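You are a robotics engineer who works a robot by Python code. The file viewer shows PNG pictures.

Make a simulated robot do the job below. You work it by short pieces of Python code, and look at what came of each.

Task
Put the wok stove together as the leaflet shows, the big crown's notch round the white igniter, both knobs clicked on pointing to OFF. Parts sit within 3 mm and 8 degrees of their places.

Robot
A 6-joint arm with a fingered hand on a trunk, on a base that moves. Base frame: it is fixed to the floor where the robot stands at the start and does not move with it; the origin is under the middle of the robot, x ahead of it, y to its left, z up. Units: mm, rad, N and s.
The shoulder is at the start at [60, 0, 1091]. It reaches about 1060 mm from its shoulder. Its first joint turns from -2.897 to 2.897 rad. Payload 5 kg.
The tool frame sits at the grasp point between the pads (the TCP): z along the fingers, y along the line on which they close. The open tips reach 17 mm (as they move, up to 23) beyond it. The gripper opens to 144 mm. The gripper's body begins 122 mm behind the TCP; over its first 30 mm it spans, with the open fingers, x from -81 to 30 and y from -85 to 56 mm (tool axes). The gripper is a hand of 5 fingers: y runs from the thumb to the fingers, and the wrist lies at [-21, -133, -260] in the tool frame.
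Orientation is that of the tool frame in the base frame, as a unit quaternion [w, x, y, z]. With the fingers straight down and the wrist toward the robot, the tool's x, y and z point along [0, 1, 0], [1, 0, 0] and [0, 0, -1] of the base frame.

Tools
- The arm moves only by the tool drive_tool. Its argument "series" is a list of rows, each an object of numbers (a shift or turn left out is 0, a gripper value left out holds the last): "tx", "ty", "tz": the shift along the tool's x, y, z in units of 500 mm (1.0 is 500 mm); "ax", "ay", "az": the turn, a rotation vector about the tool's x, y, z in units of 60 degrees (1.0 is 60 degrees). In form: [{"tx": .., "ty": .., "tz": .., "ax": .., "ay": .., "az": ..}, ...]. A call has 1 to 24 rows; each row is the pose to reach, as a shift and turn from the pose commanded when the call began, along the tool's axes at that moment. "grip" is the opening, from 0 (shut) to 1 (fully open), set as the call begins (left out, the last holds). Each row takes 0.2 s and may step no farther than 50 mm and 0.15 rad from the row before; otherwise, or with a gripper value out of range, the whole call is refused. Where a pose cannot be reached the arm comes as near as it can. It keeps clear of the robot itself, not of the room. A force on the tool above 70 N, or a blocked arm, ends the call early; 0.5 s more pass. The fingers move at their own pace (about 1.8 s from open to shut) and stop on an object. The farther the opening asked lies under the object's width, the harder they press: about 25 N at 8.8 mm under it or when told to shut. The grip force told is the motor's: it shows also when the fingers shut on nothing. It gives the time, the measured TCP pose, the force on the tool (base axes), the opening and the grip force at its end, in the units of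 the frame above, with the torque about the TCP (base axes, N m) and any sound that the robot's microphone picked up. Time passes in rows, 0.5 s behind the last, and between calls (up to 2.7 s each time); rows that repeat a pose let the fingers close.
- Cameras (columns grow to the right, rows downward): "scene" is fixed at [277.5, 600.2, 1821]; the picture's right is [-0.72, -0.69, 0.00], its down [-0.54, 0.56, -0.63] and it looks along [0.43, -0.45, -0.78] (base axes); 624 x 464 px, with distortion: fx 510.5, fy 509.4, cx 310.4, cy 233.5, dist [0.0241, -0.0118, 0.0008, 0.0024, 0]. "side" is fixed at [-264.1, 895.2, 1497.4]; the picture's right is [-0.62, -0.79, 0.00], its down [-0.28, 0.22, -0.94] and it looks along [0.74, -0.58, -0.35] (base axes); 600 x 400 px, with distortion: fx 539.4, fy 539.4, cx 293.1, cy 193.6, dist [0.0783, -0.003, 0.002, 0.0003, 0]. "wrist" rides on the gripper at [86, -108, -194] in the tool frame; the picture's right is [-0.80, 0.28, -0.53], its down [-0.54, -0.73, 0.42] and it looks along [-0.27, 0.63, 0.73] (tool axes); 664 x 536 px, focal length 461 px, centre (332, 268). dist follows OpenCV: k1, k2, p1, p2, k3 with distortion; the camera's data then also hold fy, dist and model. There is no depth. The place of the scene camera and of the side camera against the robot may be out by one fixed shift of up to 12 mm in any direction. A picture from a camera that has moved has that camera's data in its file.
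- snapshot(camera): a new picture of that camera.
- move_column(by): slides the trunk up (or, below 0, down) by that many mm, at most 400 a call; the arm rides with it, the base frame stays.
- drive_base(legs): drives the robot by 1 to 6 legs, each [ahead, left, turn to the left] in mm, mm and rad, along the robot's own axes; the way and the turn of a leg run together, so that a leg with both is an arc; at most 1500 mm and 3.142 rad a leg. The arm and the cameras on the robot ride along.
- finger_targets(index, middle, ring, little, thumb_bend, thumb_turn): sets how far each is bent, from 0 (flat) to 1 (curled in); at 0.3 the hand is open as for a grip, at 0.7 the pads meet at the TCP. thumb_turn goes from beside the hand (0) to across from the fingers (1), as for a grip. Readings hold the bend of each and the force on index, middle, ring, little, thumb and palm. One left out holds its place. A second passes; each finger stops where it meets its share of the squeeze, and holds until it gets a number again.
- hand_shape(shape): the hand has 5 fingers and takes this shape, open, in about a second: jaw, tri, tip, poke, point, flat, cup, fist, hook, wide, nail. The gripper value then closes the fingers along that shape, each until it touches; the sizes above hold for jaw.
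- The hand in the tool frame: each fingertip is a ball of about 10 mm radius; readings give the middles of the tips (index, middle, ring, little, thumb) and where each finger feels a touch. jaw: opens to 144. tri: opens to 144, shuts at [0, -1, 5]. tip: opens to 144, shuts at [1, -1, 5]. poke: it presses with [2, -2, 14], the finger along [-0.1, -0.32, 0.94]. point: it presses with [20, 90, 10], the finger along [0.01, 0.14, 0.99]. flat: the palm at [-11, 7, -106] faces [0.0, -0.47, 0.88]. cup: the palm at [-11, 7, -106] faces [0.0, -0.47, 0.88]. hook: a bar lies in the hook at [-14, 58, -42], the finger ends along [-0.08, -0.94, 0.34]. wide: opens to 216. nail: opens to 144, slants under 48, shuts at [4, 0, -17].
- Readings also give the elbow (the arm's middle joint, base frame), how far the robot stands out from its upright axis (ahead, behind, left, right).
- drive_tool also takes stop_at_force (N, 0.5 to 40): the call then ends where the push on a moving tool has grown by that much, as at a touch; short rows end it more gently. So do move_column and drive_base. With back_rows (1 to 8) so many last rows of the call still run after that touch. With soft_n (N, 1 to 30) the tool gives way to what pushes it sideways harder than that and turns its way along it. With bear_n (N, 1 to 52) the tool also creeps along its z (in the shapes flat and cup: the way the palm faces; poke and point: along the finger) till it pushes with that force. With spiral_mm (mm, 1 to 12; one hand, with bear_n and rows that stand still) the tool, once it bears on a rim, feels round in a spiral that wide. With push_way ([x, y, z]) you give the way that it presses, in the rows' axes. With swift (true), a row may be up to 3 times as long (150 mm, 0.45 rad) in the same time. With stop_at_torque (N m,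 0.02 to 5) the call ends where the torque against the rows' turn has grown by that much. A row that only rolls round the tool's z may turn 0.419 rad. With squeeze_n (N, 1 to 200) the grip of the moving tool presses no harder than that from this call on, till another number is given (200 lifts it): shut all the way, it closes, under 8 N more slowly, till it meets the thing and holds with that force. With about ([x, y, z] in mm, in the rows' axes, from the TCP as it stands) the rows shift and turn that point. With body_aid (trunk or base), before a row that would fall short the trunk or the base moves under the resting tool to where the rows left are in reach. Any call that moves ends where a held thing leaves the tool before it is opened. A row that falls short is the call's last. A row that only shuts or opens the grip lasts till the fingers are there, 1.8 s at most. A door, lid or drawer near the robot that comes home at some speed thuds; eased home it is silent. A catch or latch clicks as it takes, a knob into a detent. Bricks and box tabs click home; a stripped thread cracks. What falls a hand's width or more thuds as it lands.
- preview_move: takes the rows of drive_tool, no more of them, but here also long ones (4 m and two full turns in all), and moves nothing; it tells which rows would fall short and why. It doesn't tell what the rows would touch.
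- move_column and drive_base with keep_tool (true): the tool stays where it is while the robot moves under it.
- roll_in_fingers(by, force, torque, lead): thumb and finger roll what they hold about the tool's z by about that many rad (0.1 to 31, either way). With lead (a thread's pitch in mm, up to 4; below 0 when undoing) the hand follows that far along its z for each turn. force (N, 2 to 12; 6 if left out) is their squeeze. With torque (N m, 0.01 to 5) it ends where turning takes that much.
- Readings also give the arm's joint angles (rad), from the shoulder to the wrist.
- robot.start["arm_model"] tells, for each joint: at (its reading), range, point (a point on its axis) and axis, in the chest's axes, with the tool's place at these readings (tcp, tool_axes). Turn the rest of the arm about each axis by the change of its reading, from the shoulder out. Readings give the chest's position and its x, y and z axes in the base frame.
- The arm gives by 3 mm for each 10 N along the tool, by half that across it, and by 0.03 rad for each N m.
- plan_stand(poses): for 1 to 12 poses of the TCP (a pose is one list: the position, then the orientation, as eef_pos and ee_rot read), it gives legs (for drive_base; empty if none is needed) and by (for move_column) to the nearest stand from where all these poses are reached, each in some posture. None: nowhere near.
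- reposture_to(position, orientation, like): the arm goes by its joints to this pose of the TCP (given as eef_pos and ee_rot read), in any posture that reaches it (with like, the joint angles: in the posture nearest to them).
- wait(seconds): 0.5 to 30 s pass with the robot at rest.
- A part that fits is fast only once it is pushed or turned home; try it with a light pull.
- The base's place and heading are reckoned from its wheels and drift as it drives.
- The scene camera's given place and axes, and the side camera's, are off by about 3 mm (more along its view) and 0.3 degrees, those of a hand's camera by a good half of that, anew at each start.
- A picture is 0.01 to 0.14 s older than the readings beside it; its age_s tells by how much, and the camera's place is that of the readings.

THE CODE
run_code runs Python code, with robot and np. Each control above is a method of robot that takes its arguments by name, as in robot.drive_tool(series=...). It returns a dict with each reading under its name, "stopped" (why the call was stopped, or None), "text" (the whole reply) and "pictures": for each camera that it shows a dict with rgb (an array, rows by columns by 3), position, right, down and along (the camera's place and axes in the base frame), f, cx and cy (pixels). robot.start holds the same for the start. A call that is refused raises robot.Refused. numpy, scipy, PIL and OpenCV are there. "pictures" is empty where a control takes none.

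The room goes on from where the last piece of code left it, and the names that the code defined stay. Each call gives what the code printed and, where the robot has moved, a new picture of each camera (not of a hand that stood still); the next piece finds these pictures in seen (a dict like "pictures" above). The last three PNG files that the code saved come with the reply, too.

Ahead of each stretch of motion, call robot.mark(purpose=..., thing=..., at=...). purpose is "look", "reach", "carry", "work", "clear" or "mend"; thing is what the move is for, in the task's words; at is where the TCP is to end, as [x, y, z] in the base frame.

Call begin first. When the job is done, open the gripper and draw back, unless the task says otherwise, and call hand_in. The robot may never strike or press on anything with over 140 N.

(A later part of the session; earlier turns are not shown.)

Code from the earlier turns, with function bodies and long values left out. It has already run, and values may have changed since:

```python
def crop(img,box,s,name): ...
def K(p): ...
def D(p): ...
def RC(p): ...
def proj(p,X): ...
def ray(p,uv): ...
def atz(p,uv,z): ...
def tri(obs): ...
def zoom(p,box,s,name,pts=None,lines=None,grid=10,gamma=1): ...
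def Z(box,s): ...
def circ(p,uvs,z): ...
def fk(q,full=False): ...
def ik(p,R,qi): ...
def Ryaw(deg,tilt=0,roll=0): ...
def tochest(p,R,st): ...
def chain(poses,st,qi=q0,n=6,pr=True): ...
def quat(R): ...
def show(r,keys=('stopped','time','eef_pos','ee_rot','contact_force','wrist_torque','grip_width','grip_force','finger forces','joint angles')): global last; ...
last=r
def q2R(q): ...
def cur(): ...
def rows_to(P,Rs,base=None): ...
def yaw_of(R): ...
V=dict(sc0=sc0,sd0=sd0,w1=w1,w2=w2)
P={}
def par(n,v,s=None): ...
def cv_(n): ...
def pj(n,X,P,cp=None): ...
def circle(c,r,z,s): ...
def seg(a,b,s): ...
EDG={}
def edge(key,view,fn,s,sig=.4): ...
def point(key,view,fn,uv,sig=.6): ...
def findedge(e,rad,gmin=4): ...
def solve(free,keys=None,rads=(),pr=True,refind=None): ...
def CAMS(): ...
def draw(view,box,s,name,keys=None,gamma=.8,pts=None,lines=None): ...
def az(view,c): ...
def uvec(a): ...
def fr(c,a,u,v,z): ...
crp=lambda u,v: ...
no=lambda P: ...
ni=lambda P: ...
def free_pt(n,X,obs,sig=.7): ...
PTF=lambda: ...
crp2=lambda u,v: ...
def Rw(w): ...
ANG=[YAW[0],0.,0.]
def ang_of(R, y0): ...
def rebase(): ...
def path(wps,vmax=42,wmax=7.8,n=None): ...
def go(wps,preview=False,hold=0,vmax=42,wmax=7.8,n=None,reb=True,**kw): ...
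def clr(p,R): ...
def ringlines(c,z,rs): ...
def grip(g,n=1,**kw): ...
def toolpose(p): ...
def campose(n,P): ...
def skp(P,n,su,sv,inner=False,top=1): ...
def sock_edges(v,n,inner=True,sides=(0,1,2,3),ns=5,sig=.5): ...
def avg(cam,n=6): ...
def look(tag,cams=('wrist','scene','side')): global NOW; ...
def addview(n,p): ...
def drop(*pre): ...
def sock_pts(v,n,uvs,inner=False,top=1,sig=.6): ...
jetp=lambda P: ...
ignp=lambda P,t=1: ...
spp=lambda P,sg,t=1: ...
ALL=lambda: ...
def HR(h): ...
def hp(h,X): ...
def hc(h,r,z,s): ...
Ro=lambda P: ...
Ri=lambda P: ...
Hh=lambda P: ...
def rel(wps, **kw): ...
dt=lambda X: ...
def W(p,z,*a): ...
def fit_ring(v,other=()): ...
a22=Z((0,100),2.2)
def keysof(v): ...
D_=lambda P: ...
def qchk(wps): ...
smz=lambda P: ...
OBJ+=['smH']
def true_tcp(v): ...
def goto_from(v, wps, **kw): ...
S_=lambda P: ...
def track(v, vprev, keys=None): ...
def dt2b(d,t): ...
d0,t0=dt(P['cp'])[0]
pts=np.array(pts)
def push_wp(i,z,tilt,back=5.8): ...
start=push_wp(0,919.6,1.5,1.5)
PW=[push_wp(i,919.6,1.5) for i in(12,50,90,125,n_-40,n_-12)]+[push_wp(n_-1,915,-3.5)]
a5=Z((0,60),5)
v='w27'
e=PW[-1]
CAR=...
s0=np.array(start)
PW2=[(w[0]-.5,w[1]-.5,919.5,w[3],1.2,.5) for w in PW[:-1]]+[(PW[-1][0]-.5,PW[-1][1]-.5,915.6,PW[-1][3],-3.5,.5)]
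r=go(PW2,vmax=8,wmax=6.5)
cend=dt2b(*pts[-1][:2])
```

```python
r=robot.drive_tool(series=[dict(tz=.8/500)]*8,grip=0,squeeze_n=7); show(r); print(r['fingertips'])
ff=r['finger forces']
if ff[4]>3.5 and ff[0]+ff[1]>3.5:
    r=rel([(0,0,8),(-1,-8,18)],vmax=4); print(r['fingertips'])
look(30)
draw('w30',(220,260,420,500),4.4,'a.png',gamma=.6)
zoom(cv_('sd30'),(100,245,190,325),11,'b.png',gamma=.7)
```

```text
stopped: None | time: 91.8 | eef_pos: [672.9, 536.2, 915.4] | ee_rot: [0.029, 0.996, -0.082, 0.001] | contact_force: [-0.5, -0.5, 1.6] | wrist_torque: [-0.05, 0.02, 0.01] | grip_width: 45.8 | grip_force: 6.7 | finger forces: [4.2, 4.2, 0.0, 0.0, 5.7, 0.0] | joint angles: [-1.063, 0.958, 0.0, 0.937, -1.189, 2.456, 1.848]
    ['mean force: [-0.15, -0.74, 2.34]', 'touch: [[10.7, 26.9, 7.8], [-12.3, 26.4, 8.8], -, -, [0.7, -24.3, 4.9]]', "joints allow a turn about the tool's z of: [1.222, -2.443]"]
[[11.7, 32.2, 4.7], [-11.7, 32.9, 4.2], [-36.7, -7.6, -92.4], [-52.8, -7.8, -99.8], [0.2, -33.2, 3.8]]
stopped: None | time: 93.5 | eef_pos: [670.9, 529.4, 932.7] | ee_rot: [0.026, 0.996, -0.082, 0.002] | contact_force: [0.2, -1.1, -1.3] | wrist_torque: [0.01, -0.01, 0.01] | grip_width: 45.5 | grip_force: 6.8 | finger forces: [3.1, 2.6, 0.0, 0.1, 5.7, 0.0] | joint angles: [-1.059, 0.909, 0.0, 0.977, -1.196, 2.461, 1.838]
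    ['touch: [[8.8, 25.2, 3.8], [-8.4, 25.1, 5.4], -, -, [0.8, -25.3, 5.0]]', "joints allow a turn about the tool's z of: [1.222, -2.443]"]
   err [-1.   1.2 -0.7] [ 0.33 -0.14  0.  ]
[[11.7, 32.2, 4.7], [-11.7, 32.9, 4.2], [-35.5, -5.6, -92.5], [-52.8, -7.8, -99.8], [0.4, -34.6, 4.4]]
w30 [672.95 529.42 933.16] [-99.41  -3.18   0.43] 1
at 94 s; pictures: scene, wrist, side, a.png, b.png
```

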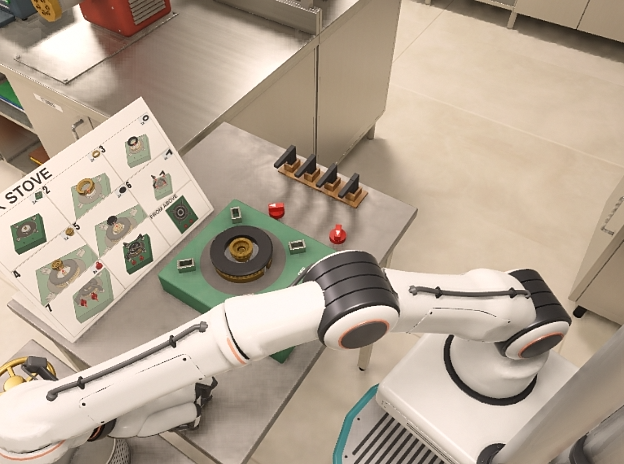

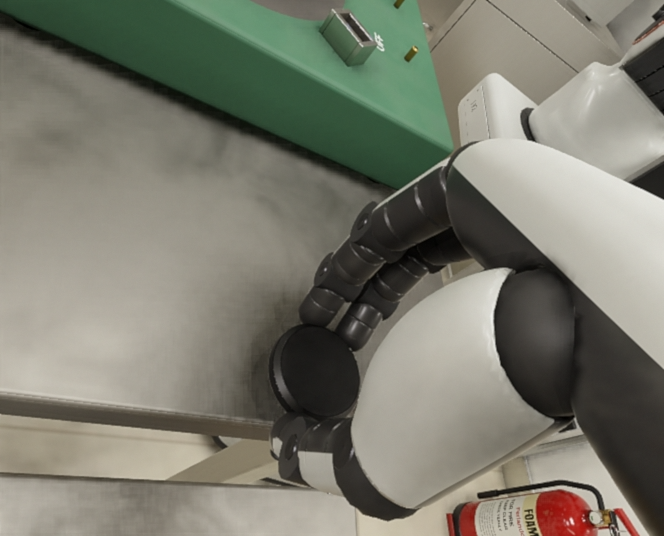

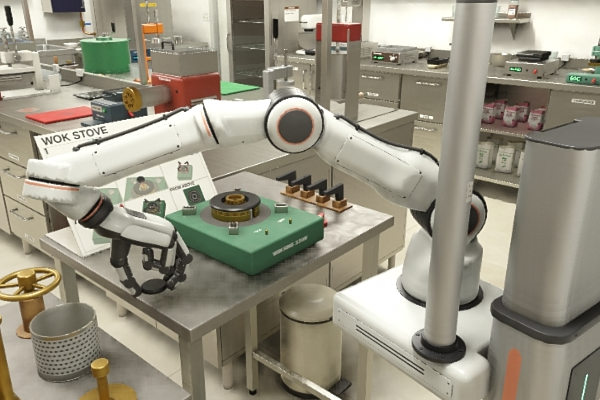

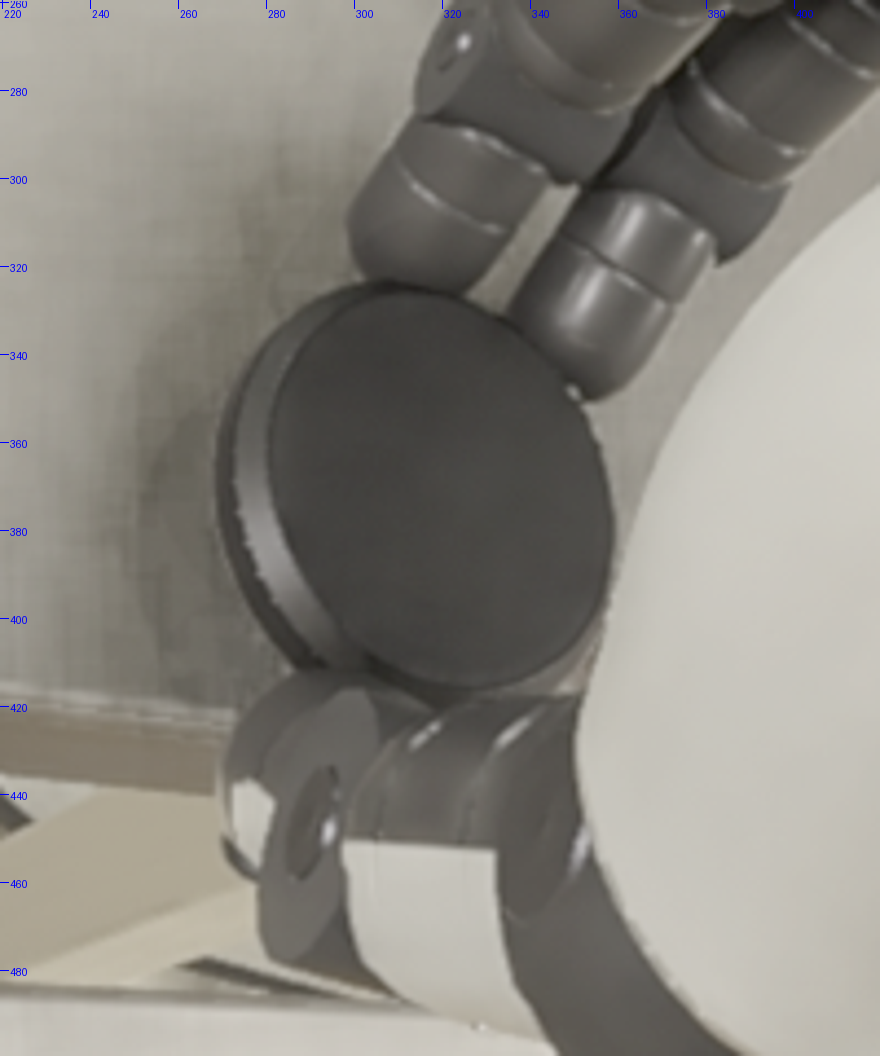

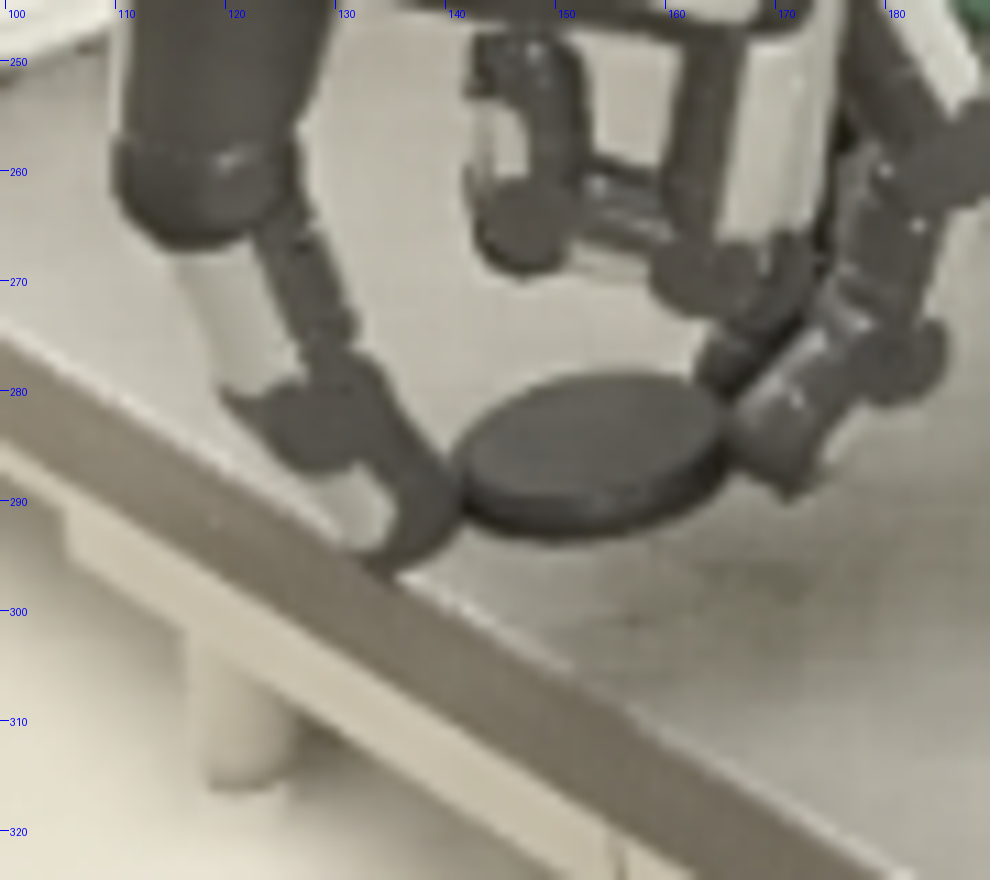

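```python
robot.mark(purpose='carry',thing='small cap',at=[807,248,1018])
wps=[(678,490,962,-101,-3.2,.4),(705,425,1022,-108,-2.5,.4),(778,292,1056,-120,-1,0),(806.5,249,1052,-122,-1,0),(806.5,248.3,1032,-122,-1,0)]
Q=go(wps,preview=True,vmax=24)
r=go(wps,vmax=24); print(r['fingertips'])
look(31)
zoom(cv_('w31'),(0,100,500,536),2.2,'a.png',gamma=.7,grid=20,lines=ringlines(P['st'],P['st_z']+33.6,[35,60])+ringlines(P['st'],P['st_z'],[87.6])+ringlines(P['st'],P['st_z']+40.1,[23.2]))
zoom(cv_('sd31'),(195,165,275,230),12,'b.png',gamma=.7)
```

```text
18 rows; every row is in reach
fingertips at the last pose, as now bent (base frame): [[801.0, 214.0, 1028.0], [780.0, 226.0, 1028.0], [782.0, 274.0, 1125.0], [768.0, 285.0, 1132.0], [826.0, 277.0, 1028.0]]
stopped: None | time: 98.2 | eef_pos: [808.6, 248.7, 1034.0] | ee_rot: [0.013, 0.962, -0.273, -0.003] | contact_force: [0.0, 0.5, -0.5] | wrist_torque: [0.04, 0.01, -0.06] | grip_width: 45.4 | grip_force: 7.5 | finger forces: [3.2, 2.8, 0.0, 0.0, 5.7, 0.0] | joint angles: [-0.534, 0.55, 0.0, 1.314, -1.215, 2.396, 1.751]
    ['touch: [[9.3, 25.1, 5.0], [-8.4, 25.1, 5.0], -, -, [1.2, -24.4, 4.8]]', "joints allow a turn about the tool's z of: [1.396, -2.269]"]
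   err [2.1 0.4 2. ] [-0.49  0.21  0.31]
[[11.7, 32.2, 4.7], [-11.7, 32.9, 4.2], [-35.5, -5.6, -92.5], [-52.8, -7.8, -99.8], [0.4, -34.6, 4.4]]
w31 [ 810.09  250.19 1033.43] [-121.77   -1.46    0.05] 1
at 98 s; pictures: scene, wrist, side, a.png, b.png
```

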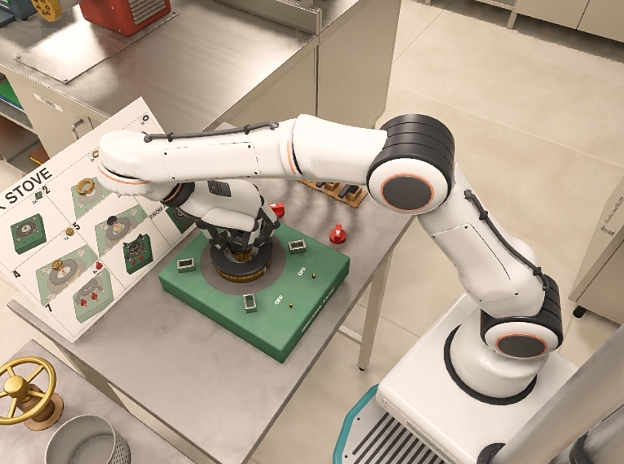

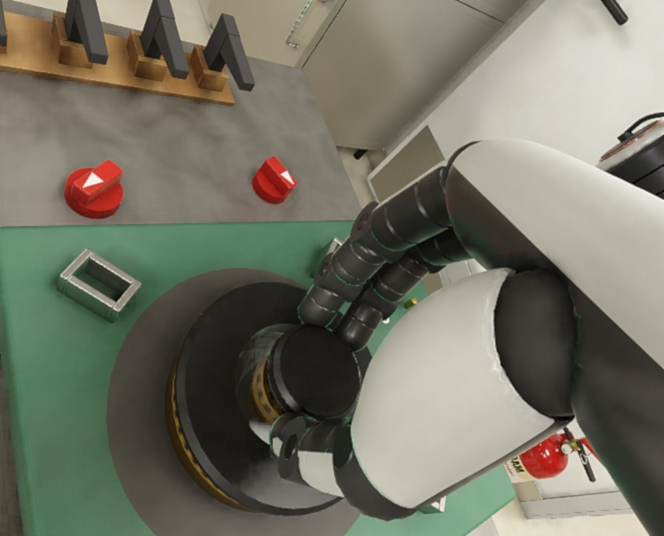

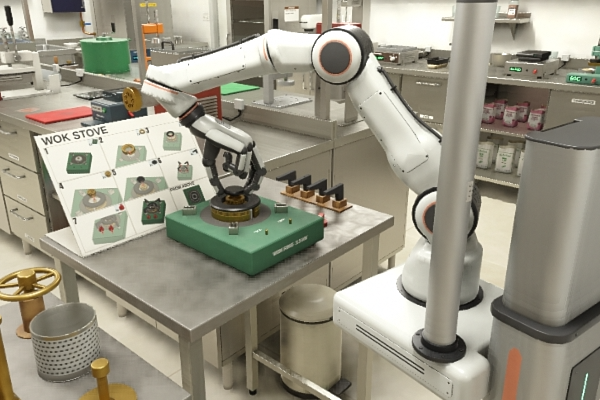

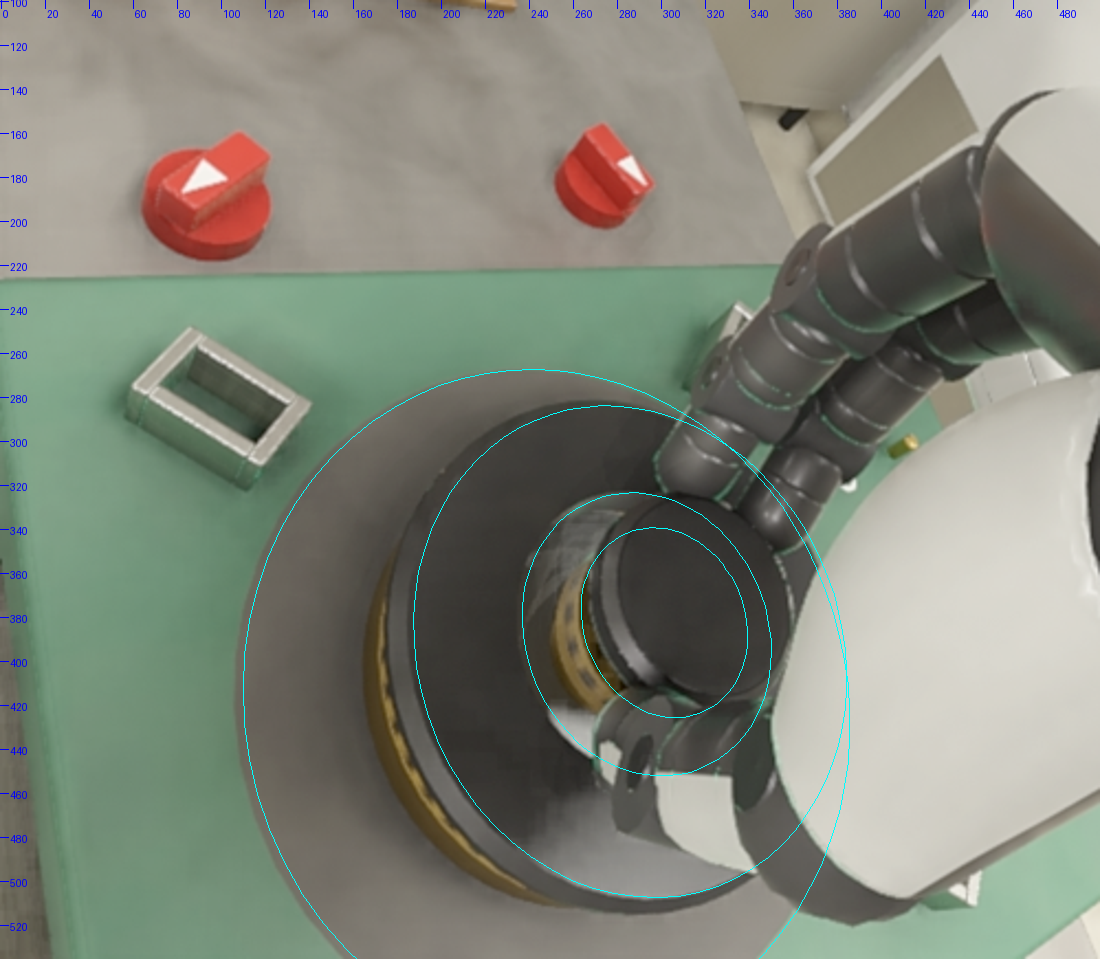

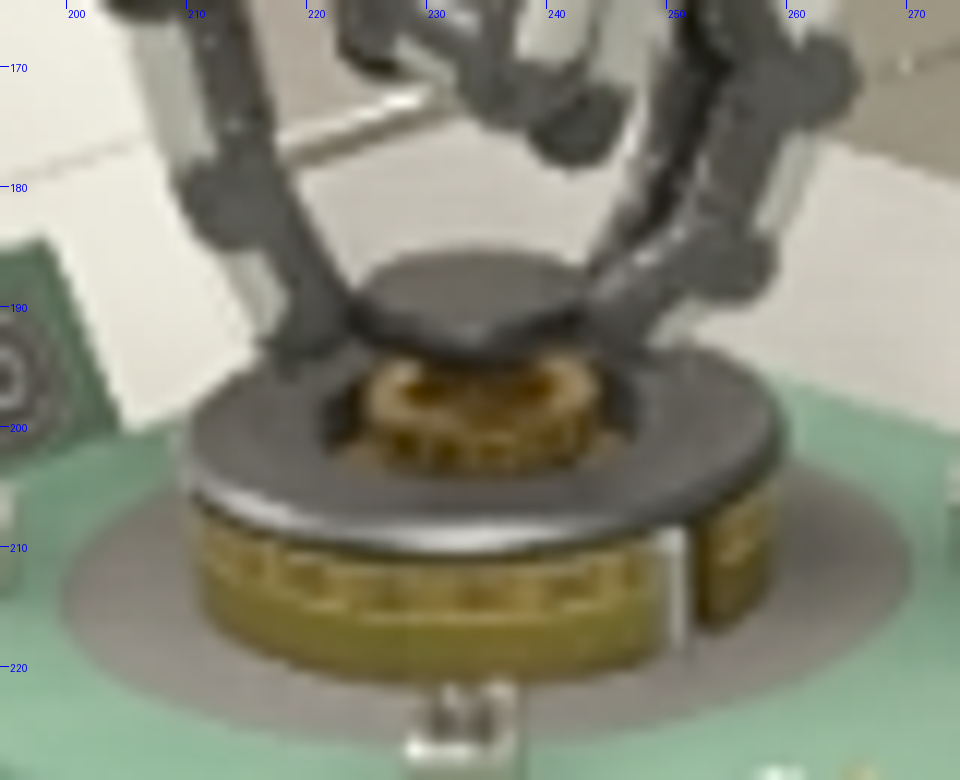

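```python
par('cpT',[23.5,13.1],[2,1])
for v in('w19','w20'):
    edge('cp_top'+v,v,lambda P,s:circle(P['cp'],P['cpT'][0],P['tz']+P['cpT'][1],s),az(v,P['cp'])+np.arange(-130,131,10) if v=='w20' else np.arange(-30,200,10))
solve(['cpT'],keys=['cp_top'],rads=(2,1.2))
v='w31'
sock_pts(v,'BR',[a22(189,326),a22(312,404),a22(259,467),a22(131,386)])
edge('st_dish'+v,v,lambda P,s:circle(P['st'],P['dish'][0],P['st_z'],s),np.arange(-85,45,5))
point('st_spR'+v,v,lambda P:spp(P,-1),a22(910,442),.8)
solve([v+'_t',v+'_r'],keys=keysof(v),rads=(5,2,1.5)); print(true_tcp(v),last['eef_pos'])
# seated small crown
v='w26'; track(v,'w22'); par('ss',[*P['st'],40.1]); a=az(v,P['st'])
ssz=lambda P:P['st_z']+P['ss'][2]
edge('ss_out'+v,v,lambda P,s:circle(P['ss'],P['smD'][0],ssz(P),s),np.arange(-90,85,10))
edge('ss_in'+v,v,lambda P,s:circle(P['ss'],P['smD'][1],ssz(P),s),a+180+np.arange(-70,71,12))
for v in('sc29','sd29'):
    b=az(v,P['st'])
    edge('ss_out'+v,v,lambda P,s:circle(P['ss'],P['smD'][0],ssz(P),s),b+180+np.arange(-100,101,12))
    edge('ss_in'+v,v,lambda P,s:circle(P['ss'],P['smD'][1],ssz(P),s),b+180+np.arange(-70,71,20))
solve(['ss'],keys=['ss_'],rads=(2,1.2))
OBJ+=['ss','cpT']; solve(ALL()+OBJ,pr=False); print({k:P[k] for k in['st','st_z','ss','cpT','cpD','spn','wrist_t']},true_tcp('w31'))
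def fit_cap(v,h0,sd=None):
    drop('h_'); par('h',h0,[20,20,20,4,4,.01]); a=az(v,P['h']); y=ang_of(V[v]['tR'],ANG[0])[0]
    edge('h_top',v,lambda P,s:hc(P['h'],P['cpT'][0],0,s),y+np.r_[55:150:8,195:260:8,-90:-35:8])
    edge('h_near',v,lambda P,s:hc(P['h'],P['cpD'][0],P['cpD'][2]-P['cpT'][1],s),y+np.arange(70,145,8))
    if sd:
        b=az(sd,P['h'])
        edge('h_tsd',sd,lambda P,s:hc(P['h'],P['cpT'][0],0,s),b+180+np.arange(-50,51,12),.5)
        edge('h_nsd',sd,lambda P,s:hc(P['h'],P['cpD'][0],P['cpD'][2]-P['cpT'][1],s),b+np.arange(-50,51,12),.5)
    solve(['h'],keys=['h_'],rads=(3,1.5,1.2))
    o=V[v]['tR'].T@(P['h'][:3]-true_tcp(v)); print('in tool',o,V[v]['tR'].T@HR(P['h'])[:,2]); return o
o=fit_cap('w30',[*(true_tcp('w30')+V['w30']['tR']@[0,0,0]),0,0,0]); draw('w30',(250,300,380,440),6,'a.png',gamma=.6)
v='w31'; o=fit_cap(v,[*(true_tcp(v)+V[v]['tR']@o),0,0,0],'sd31'); draw(v,(230,300,380,440),6,'b.png',gamma=.5)
lip=hp(P['h'],[0,0,-13.1])[0]; print('lip',lip,'shift',P['ss'][:2]-lip[:2],'over',lip[2]-ssz(P))
```

```text
cpT [22.92 12.84] +- [0.03 0.17]
{'cp_topw20': 0.54}
{}
[ 808.45  250.2  1034.07] [808.6, 248.7, 1034.0]
ss [806.56 248.51  38.43] +- [0.28 0.09 0.36]
{'ss_outsd29': 0.56}
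{'st': array([807.07, 248.54]), 'st_z': array([970.52]), 'ss': array([808.41, 247.99,  38.21]), 'cpT': array([22.92, 12.84]), 'cpD': array([26.46, 13.35,  7.04]), 'spn': array([-145.46,   40.09,   10.46]), 'wrist_t': array([ 1.48, -1.53,  4.43])} [ 808.82  250.19 1033.85]
h [671.57 526.85 931.27   1.36   2.26   0.  ] +- [0.25 0.24 0.49 0.63 0.4  0.01]
{}
in tool [-0.96  2.66  2.04] [ 0.05  0.07 -1.  ]
h [ 807.73  248.78 1033.28    3.32   -0.36   -0.  ] +- [0.17 0.09 0.27 0.59 0.28 0.01]
{'h_near': 0.6, 'h_nsd': 0.75}
in tool [-0.18  1.76  0.61] [ 0.03  0.08 -1.  ]
lip [ 807.81  249.53 1020.21] shift [ 0.6  -1.55] over [11.47]
at 98 s; pictures: a.png, b.png
```

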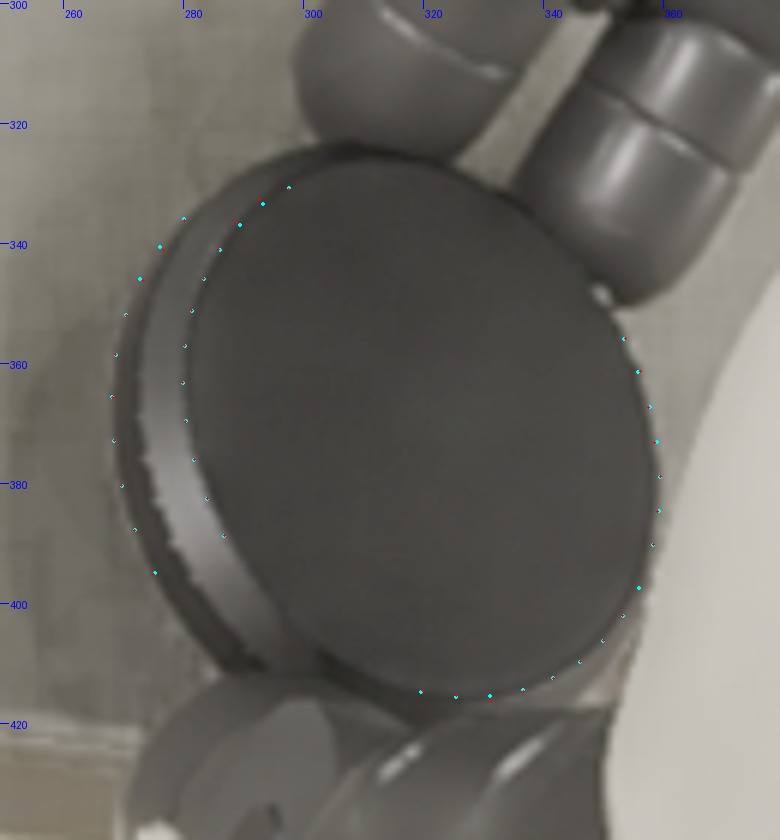

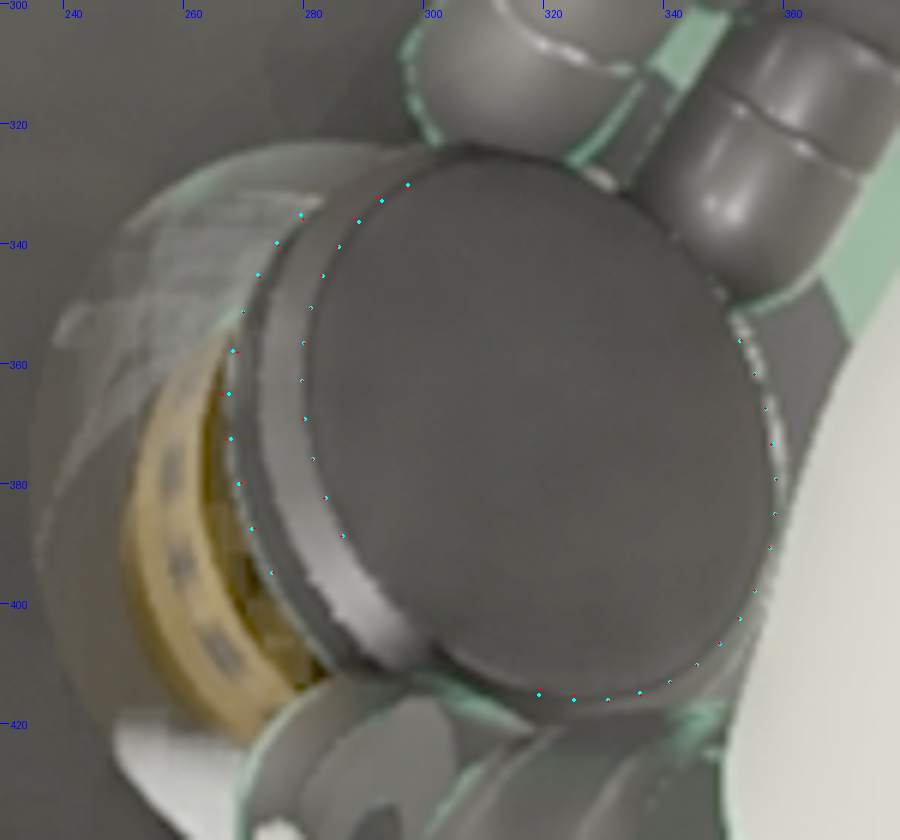

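```python
print({n:(P[n+'_t'].round(1),P[n+'_r'].round(2)) for n in V if n[0]=='w' and np.abs(P[n+'_t']).max()>1e-3})
draw('w26',(0,180,380,536),2.8,'a.png',gamma=.7); draw('w31',(0,200,440,536),2.4,'b.png',gamma=.6,lines=ringlines(P['ss'],ssz(P),[23.2]))
draw('sc29',(215,220,265,270),16,'c.png',gamma=.7)
```

```text
{'w1': (array([-0.2, -0.3,  0.5]), array([-0.04, -0.02,  0.02])), 'w2': (array([1.1, 0.4, 0.3]), array([ 0.01, -0.01,  0.  ])), 'w3': (array([ 0.7, -0.8,  0. ]), array([-0.06,  0.02,  0.  ])), 'w4': (array([-0.4,  0.4, -0.5]), array([-0.06,  0.03,  0.  ])), 'w6': (array([ 0.4,  0.8, -1.3]), array([-0.01, -0.04, -0.09])), 'w7': (array([ 0.2,  0.3, -0.8]), array([-0.02,  0.02, -0.01])), 'w9': (array([0.3, 0.1, 0.2]), array([-0.05, -0.04, -0.  ])), 'w12': (array([-0. ,  0.3, -1.5]), array([ 0.01,  0.06, -0.  ])), 'w17': (array([ 0.4, -0.1, -0.3]), array([ 0.01,  0.  , -0.05])), 'w19': (array([ 0.4, -0.1,  0.8]), array([ 0.05,  0.11, -0.05])), 'w20': (array([-0.2, -0.3,  0.5]), array([0.02, 0.01, 0.1 ])), 'w22': (array([ 0.2, -0. ,  0.6]), array([-0.01,  0.02,  0.02])), 'w23': (array([-0.6, -0.2,  0.2]), array([-0.02,  0.01,  0.05])), 'w24': (array([-1. ,  0.5,  0.7]), array([-0.01, -0.01,  0.02])), 'w26': (array([ 0.1, -0.3,  1.6]), array([ 0.05, -0.1 ,  0.04])), 'w27': (array([-0.3, -0.7, -1.7]), array([-0.03, -0.12, -0.03])), 'w31': (array([-1.3, -0. ,  0.4]), array([-0.02,  0.  , -0.07]))}
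at 98 s; pictures: a.png, b.png, c.png
```

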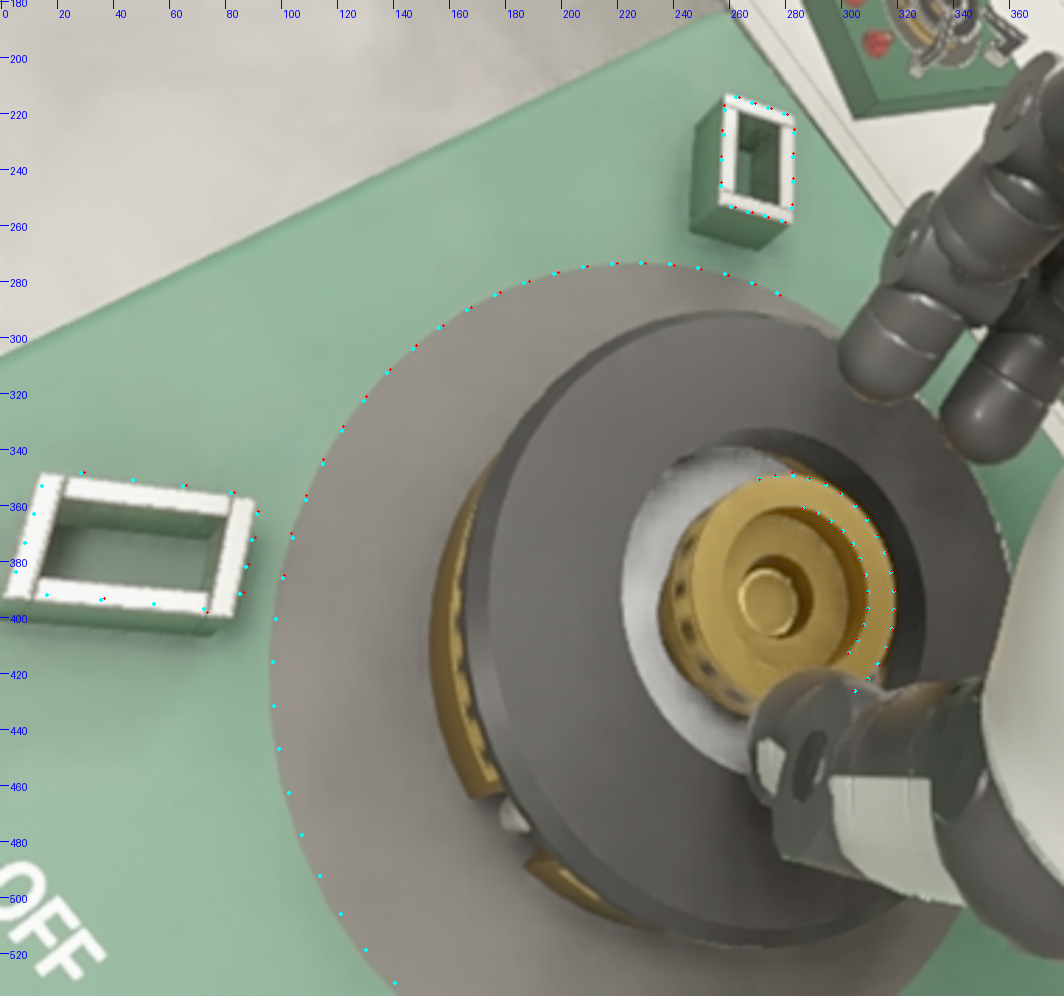

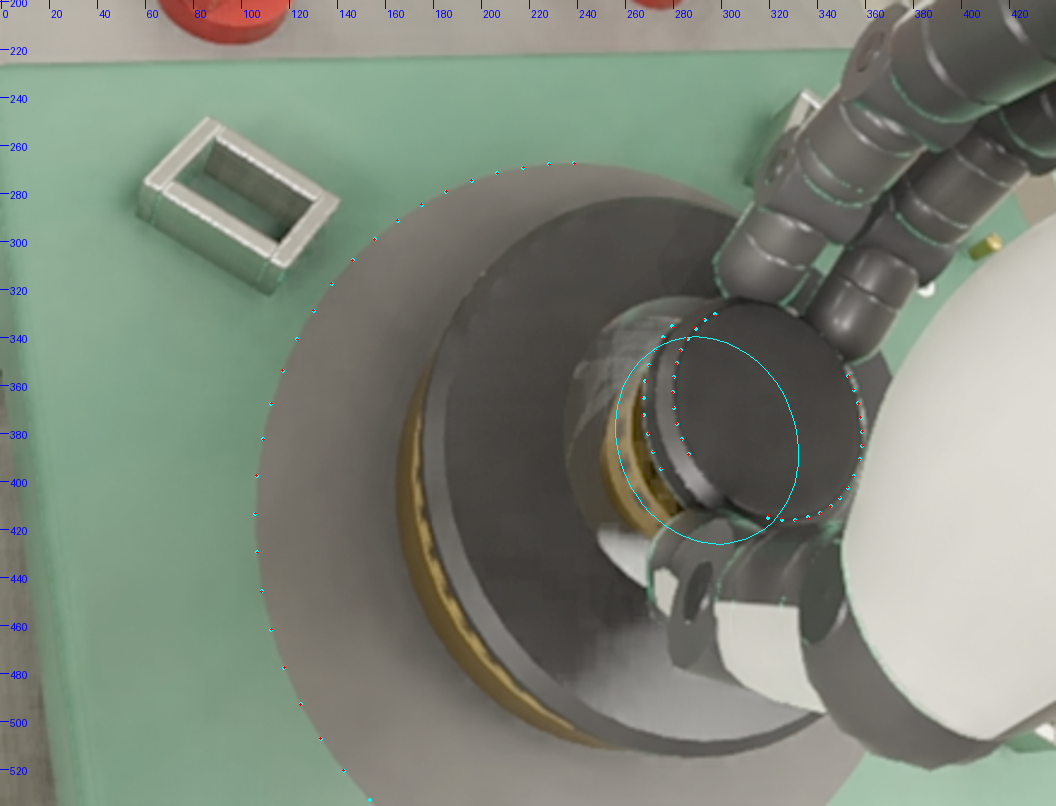

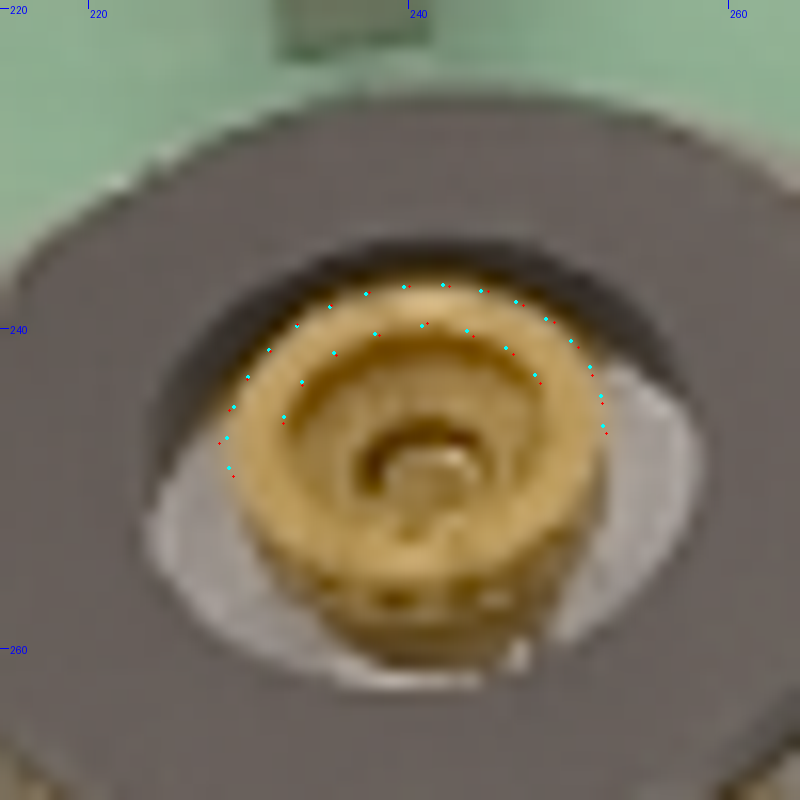

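```python
P['ss'][:]=[*P['st'],40.1]; v='w31'; a=az(v,P['st'])
edge('ss_near'+v,v,lambda P,s:circle(P['ss'],P['smD'][0],ssz(P),s),a+np.arange(-50,11,8),.4)
edge('ss_fl'+v,v,lambda P,s:circle(P['ss'],P['smD'][0],ssz(P)-P['smD'][2]+P['smD'][4],s),a+np.arange(-45,16,8),.5)
point('st_jetw26','w26',jetp,Z((0,180),2.8)(768,600),.5)
solve(['w26_t','w26_r'],keys=[k for k in keysof('w26') if not k.startswith('ss')],pr=False)
solve(['ss'],keys=['ss_'],rads=(2.5,1.5),refind=['ss_near','ss_fl'])
hs={k:EDG.pop(k) for k in list(EDG) if k.startswith('h_')}
solve(ALL()+OBJ,pr=False); EDG.update(hs); print({k:P[k] for k in['st','st_z','ss','smD']},true_tcp('w31'))
solve(['h'],keys=['h_'])
lip=hp(P['h'],[0,0,-13.1])[0]; print('lip',lip,'shift',P['ss'][:2]-lip[:2],'over',lip[2]-ssz(P))
draw(v,(230,300,380,440),6,'b.png',gamma=.5)
```

```text
ss [806.4  248.45  40.87] +- [0.06 0.07 0.09]
{'ss_outsd29': 1.11, 'ss_nearw31': 0.7}
{'st': array([807.1 , 248.54]), 'st_z': array([970.51]), 'ss': array([806.56, 248.61,  40.4 ]), 'smD': array([23.16, 16.59, 27.79, 17.64, 15.67])} [ 808.86  249.97 1033.12]
h [ 808.26  248.66 1033.1     3.     -0.48    0.  ] +- [0.18 0.09 0.27 0.59 0.27 0.01]
{'h_near': 0.66, 'h_nsd': 0.74}
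lip [ 808.37  249.34 1020.01] shift [-1.81 -0.73] over [9.11]
at 98 s; pictures: b.png
```

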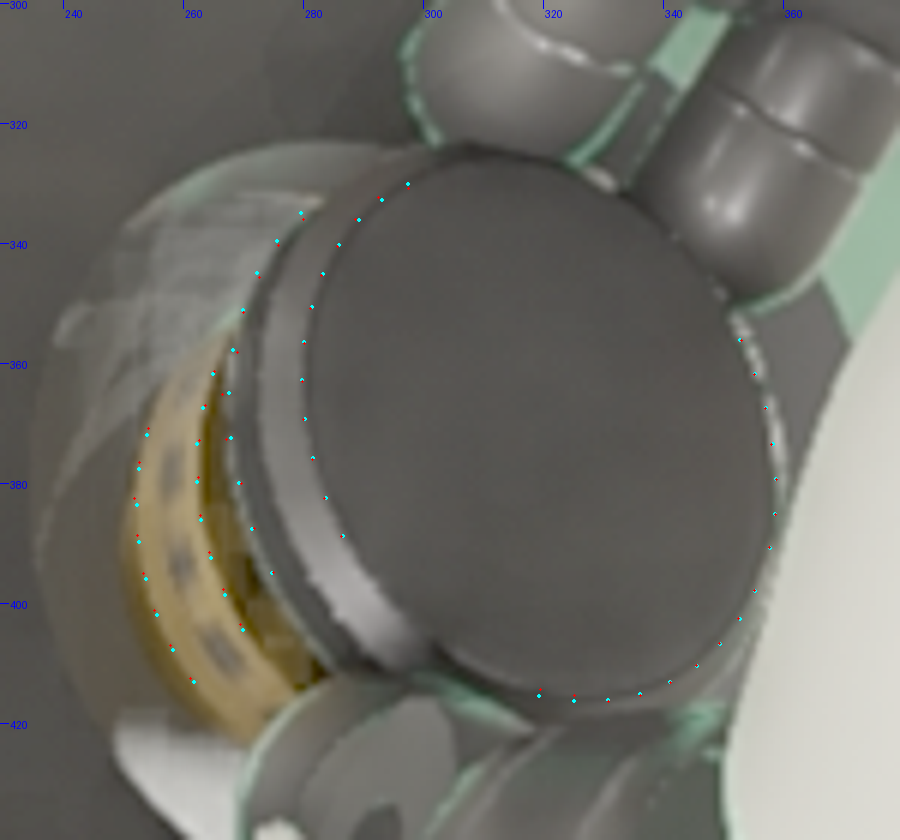

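```python
r=rel([(-2.5,-1.3,-5,0,3),(-2.5,-1.3,-17,0,3)],vmax=2,wmax=1.2,stop_at_force=3); print(r['fingertips'])
look(32)
v='w32'; 
for k in [k for k in EDG if k.endswith('w31') and k.startswith('st_')]:
    e=EDG[k]; edge(k[:-3]+v,v,e['fn'],e['s'],e['sig'])
P[v+'_t'][:]=P['w31_t']; sock_edges(v,'BR',inner=False,ns=4,sig=.6)
solve([v+'_t',v+'_r'],keys=['st_dish'+v],rads=(3,1.5),pr=False); solve([v+'_t',v+'_r'],keys=keysof(v),rads=(1.3,),pr=False); print(true_tcp(v)-true_tcp('w31'))
o=fit_cap(v,[*(true_tcp(v)+V[v]['tR']@o),4,0,0],'sd32'); draw(v,(230,300,380,440),6,'a.png',gamma=.5)
lip=hp(P['h'],[0,0,-13.1])[0]; print('lip',lip,'shift',P['ss'][:2]-lip[:2],'over',lip[2]-ssz(P))
zoom(cv_('sd32'),(195,165,275,230),12,'b.png',gamma=.7)
```

```text
stopped: stopped in row 9: the force on the tool changed by as much as was asked; the commanded pose now lies on the row's line, as far along as the tool got | time: 100.4 | eef_pos: [805.5, 247.2, 1022.6] | ee_rot: [-0.012, 0.962, -0.273, 0.007] | contact_force: [-0.4, 1.2, 0.8] | wrist_torque: [-0.06, -0.01, -0.01] | grip_width: 45.2 | grip_force: 7.0 | finger forces: [5.0, 2.5, 0.0, 0.0, 6.6, 0.1] | joint angles: [-0.525, 0.501, 0.0, 1.396, -1.094, 2.246, 1.862]
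    ['touch: [[10.5, 28.4, 10.1], [-8.8, 23.6, 5.1], -, -, [0.8, -25.1, 5.1]]', "joints allow a turn about the tool's z of: [1.396, -2.269]", "stopped in row 9: the force on the tool changed by as much as was asked; the commanded pose now lies on the row's line, as far along as the tool got"]
[[12.1, 32.4, 5.8], [-12.1, 31.0, 5.0], [-35.9, -6.1, -93.5], [-53.2, -8.1, -100.9], [0.9, -34.2, 3.8]]
w32 [ 806.84  246.77 1023.58] [-121.78    1.65    0.39] 1
[ -2.72  -2.11 -10.05]
h [ 805.84  246.64 1023.72    7.24    0.22    0.  ] +- [0.17 0.09 0.29 0.64 0.31 0.01]
{'h_top': 0.59, 'h_tsd': 0.78, 'h_nsd': 0.65}
in tool [ 0.4   1.18 -0.68] [ 0.08  0.08 -0.99]
lip [ 805.79  248.29 1010.73] shift [0.76 0.32] over [-0.18]
at 100 s; pictures: scene, wrist, side, a.png, b.png
```

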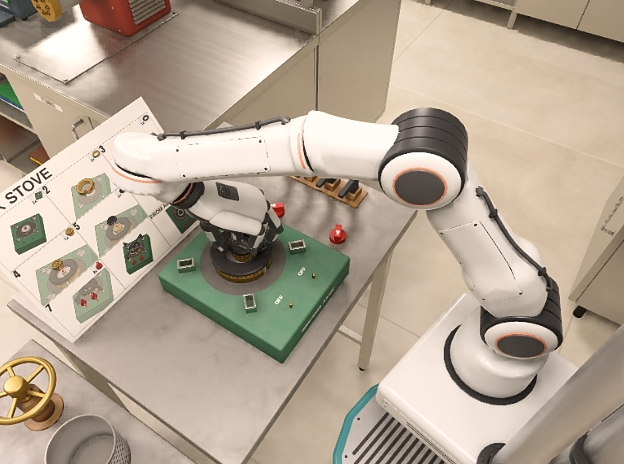

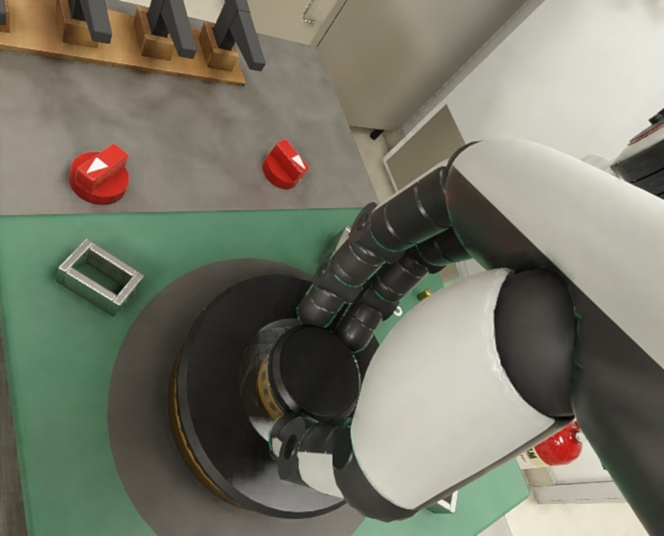

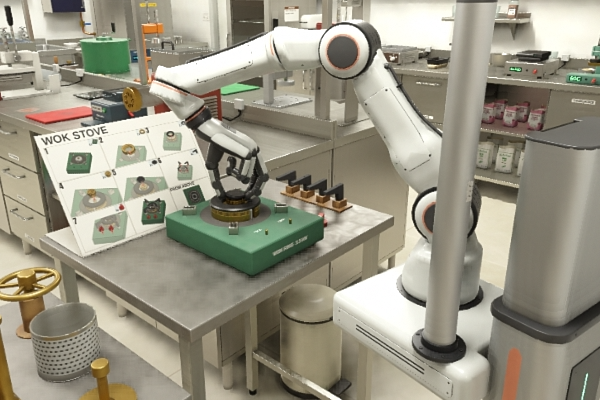

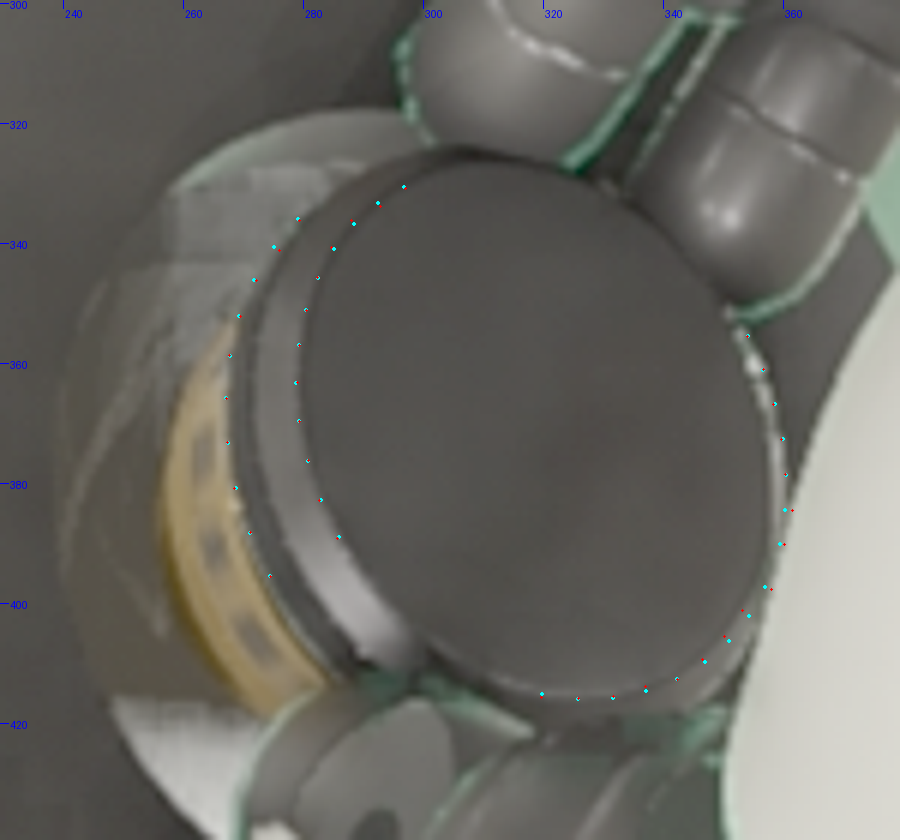

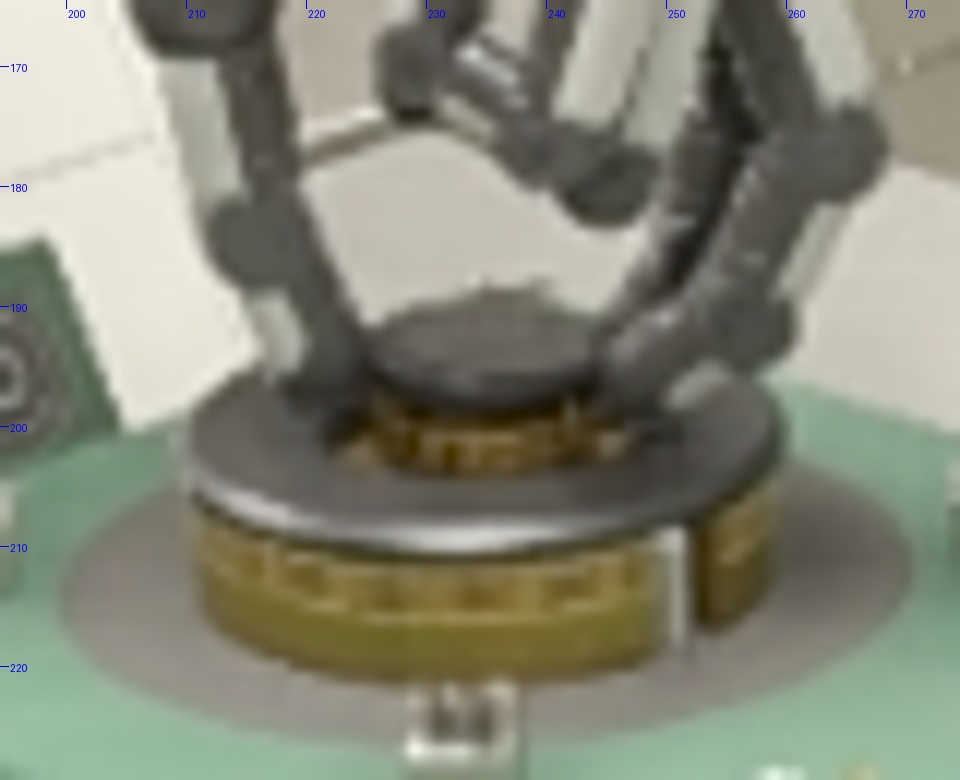

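```python
robot.mark(purpose='clear',thing='small cap',at=[806,248,1050])
r=robot.drive_tool(series=[dict(tz=0),dict(tz=-1/500),dict(tz=-3/500),dict(tz=-12/500),dict(tz=-24/500),dict(tz=-30/500)],grip=0.42,squeeze_n=12); show(r); print(r['fingertips'])
look(33)
draw('w33',(100,240,420,536),3.4,'a.png',gamma=.5,keys=[],lines=ringlines(P['ss'],ssz(P)+6.3,[22.9])+ringlines(P['st'],P['st_z']+33.6,[35]))
zoom(cv_('sd33'),(195,165,275,230),12,'b.png',gamma=.7,lines=ringlines(P['ss'],ssz(P)+6.3,[22.9]))
zoom(V['w31'],(0,0,280,130),4,'c.png',gamma=.6,grid=20)
```

```text
stopped: None | time: 102.9 | eef_pos: [805.8, 246.6, 1052.2] | ee_rot: [-0.013, 0.962, -0.273, 0.006] | contact_force: [-0.1, -0.4, 0.8] | wrist_torque: [0.01, -0.01, 0.03] | grip_width: 61.8 | grip_force: 0.0 | finger forces: [0.0, 0.0, 0.1, 0.0, 0.1, 0.0] | joint angles: [-0.524, 0.483, 0.0, 1.349, -1.169, 2.351, 1.772]
    ["joints allow a turn about the tool's z of: [1.396, -2.269]"]
[[12.6, 41.1, 5.3], [-12.5, 39.8, 4.3], [-35.0, -9.3, -78.7], [-51.1, -11.6, -87.6], [0.1, -42.4, 4.3]]
w33 [ 806.42  245.63 1052.68] [-121.75    1.68    0.36] 1
at 103 s; pictures: scene, wrist, side, a.png, b.png, c.png
```

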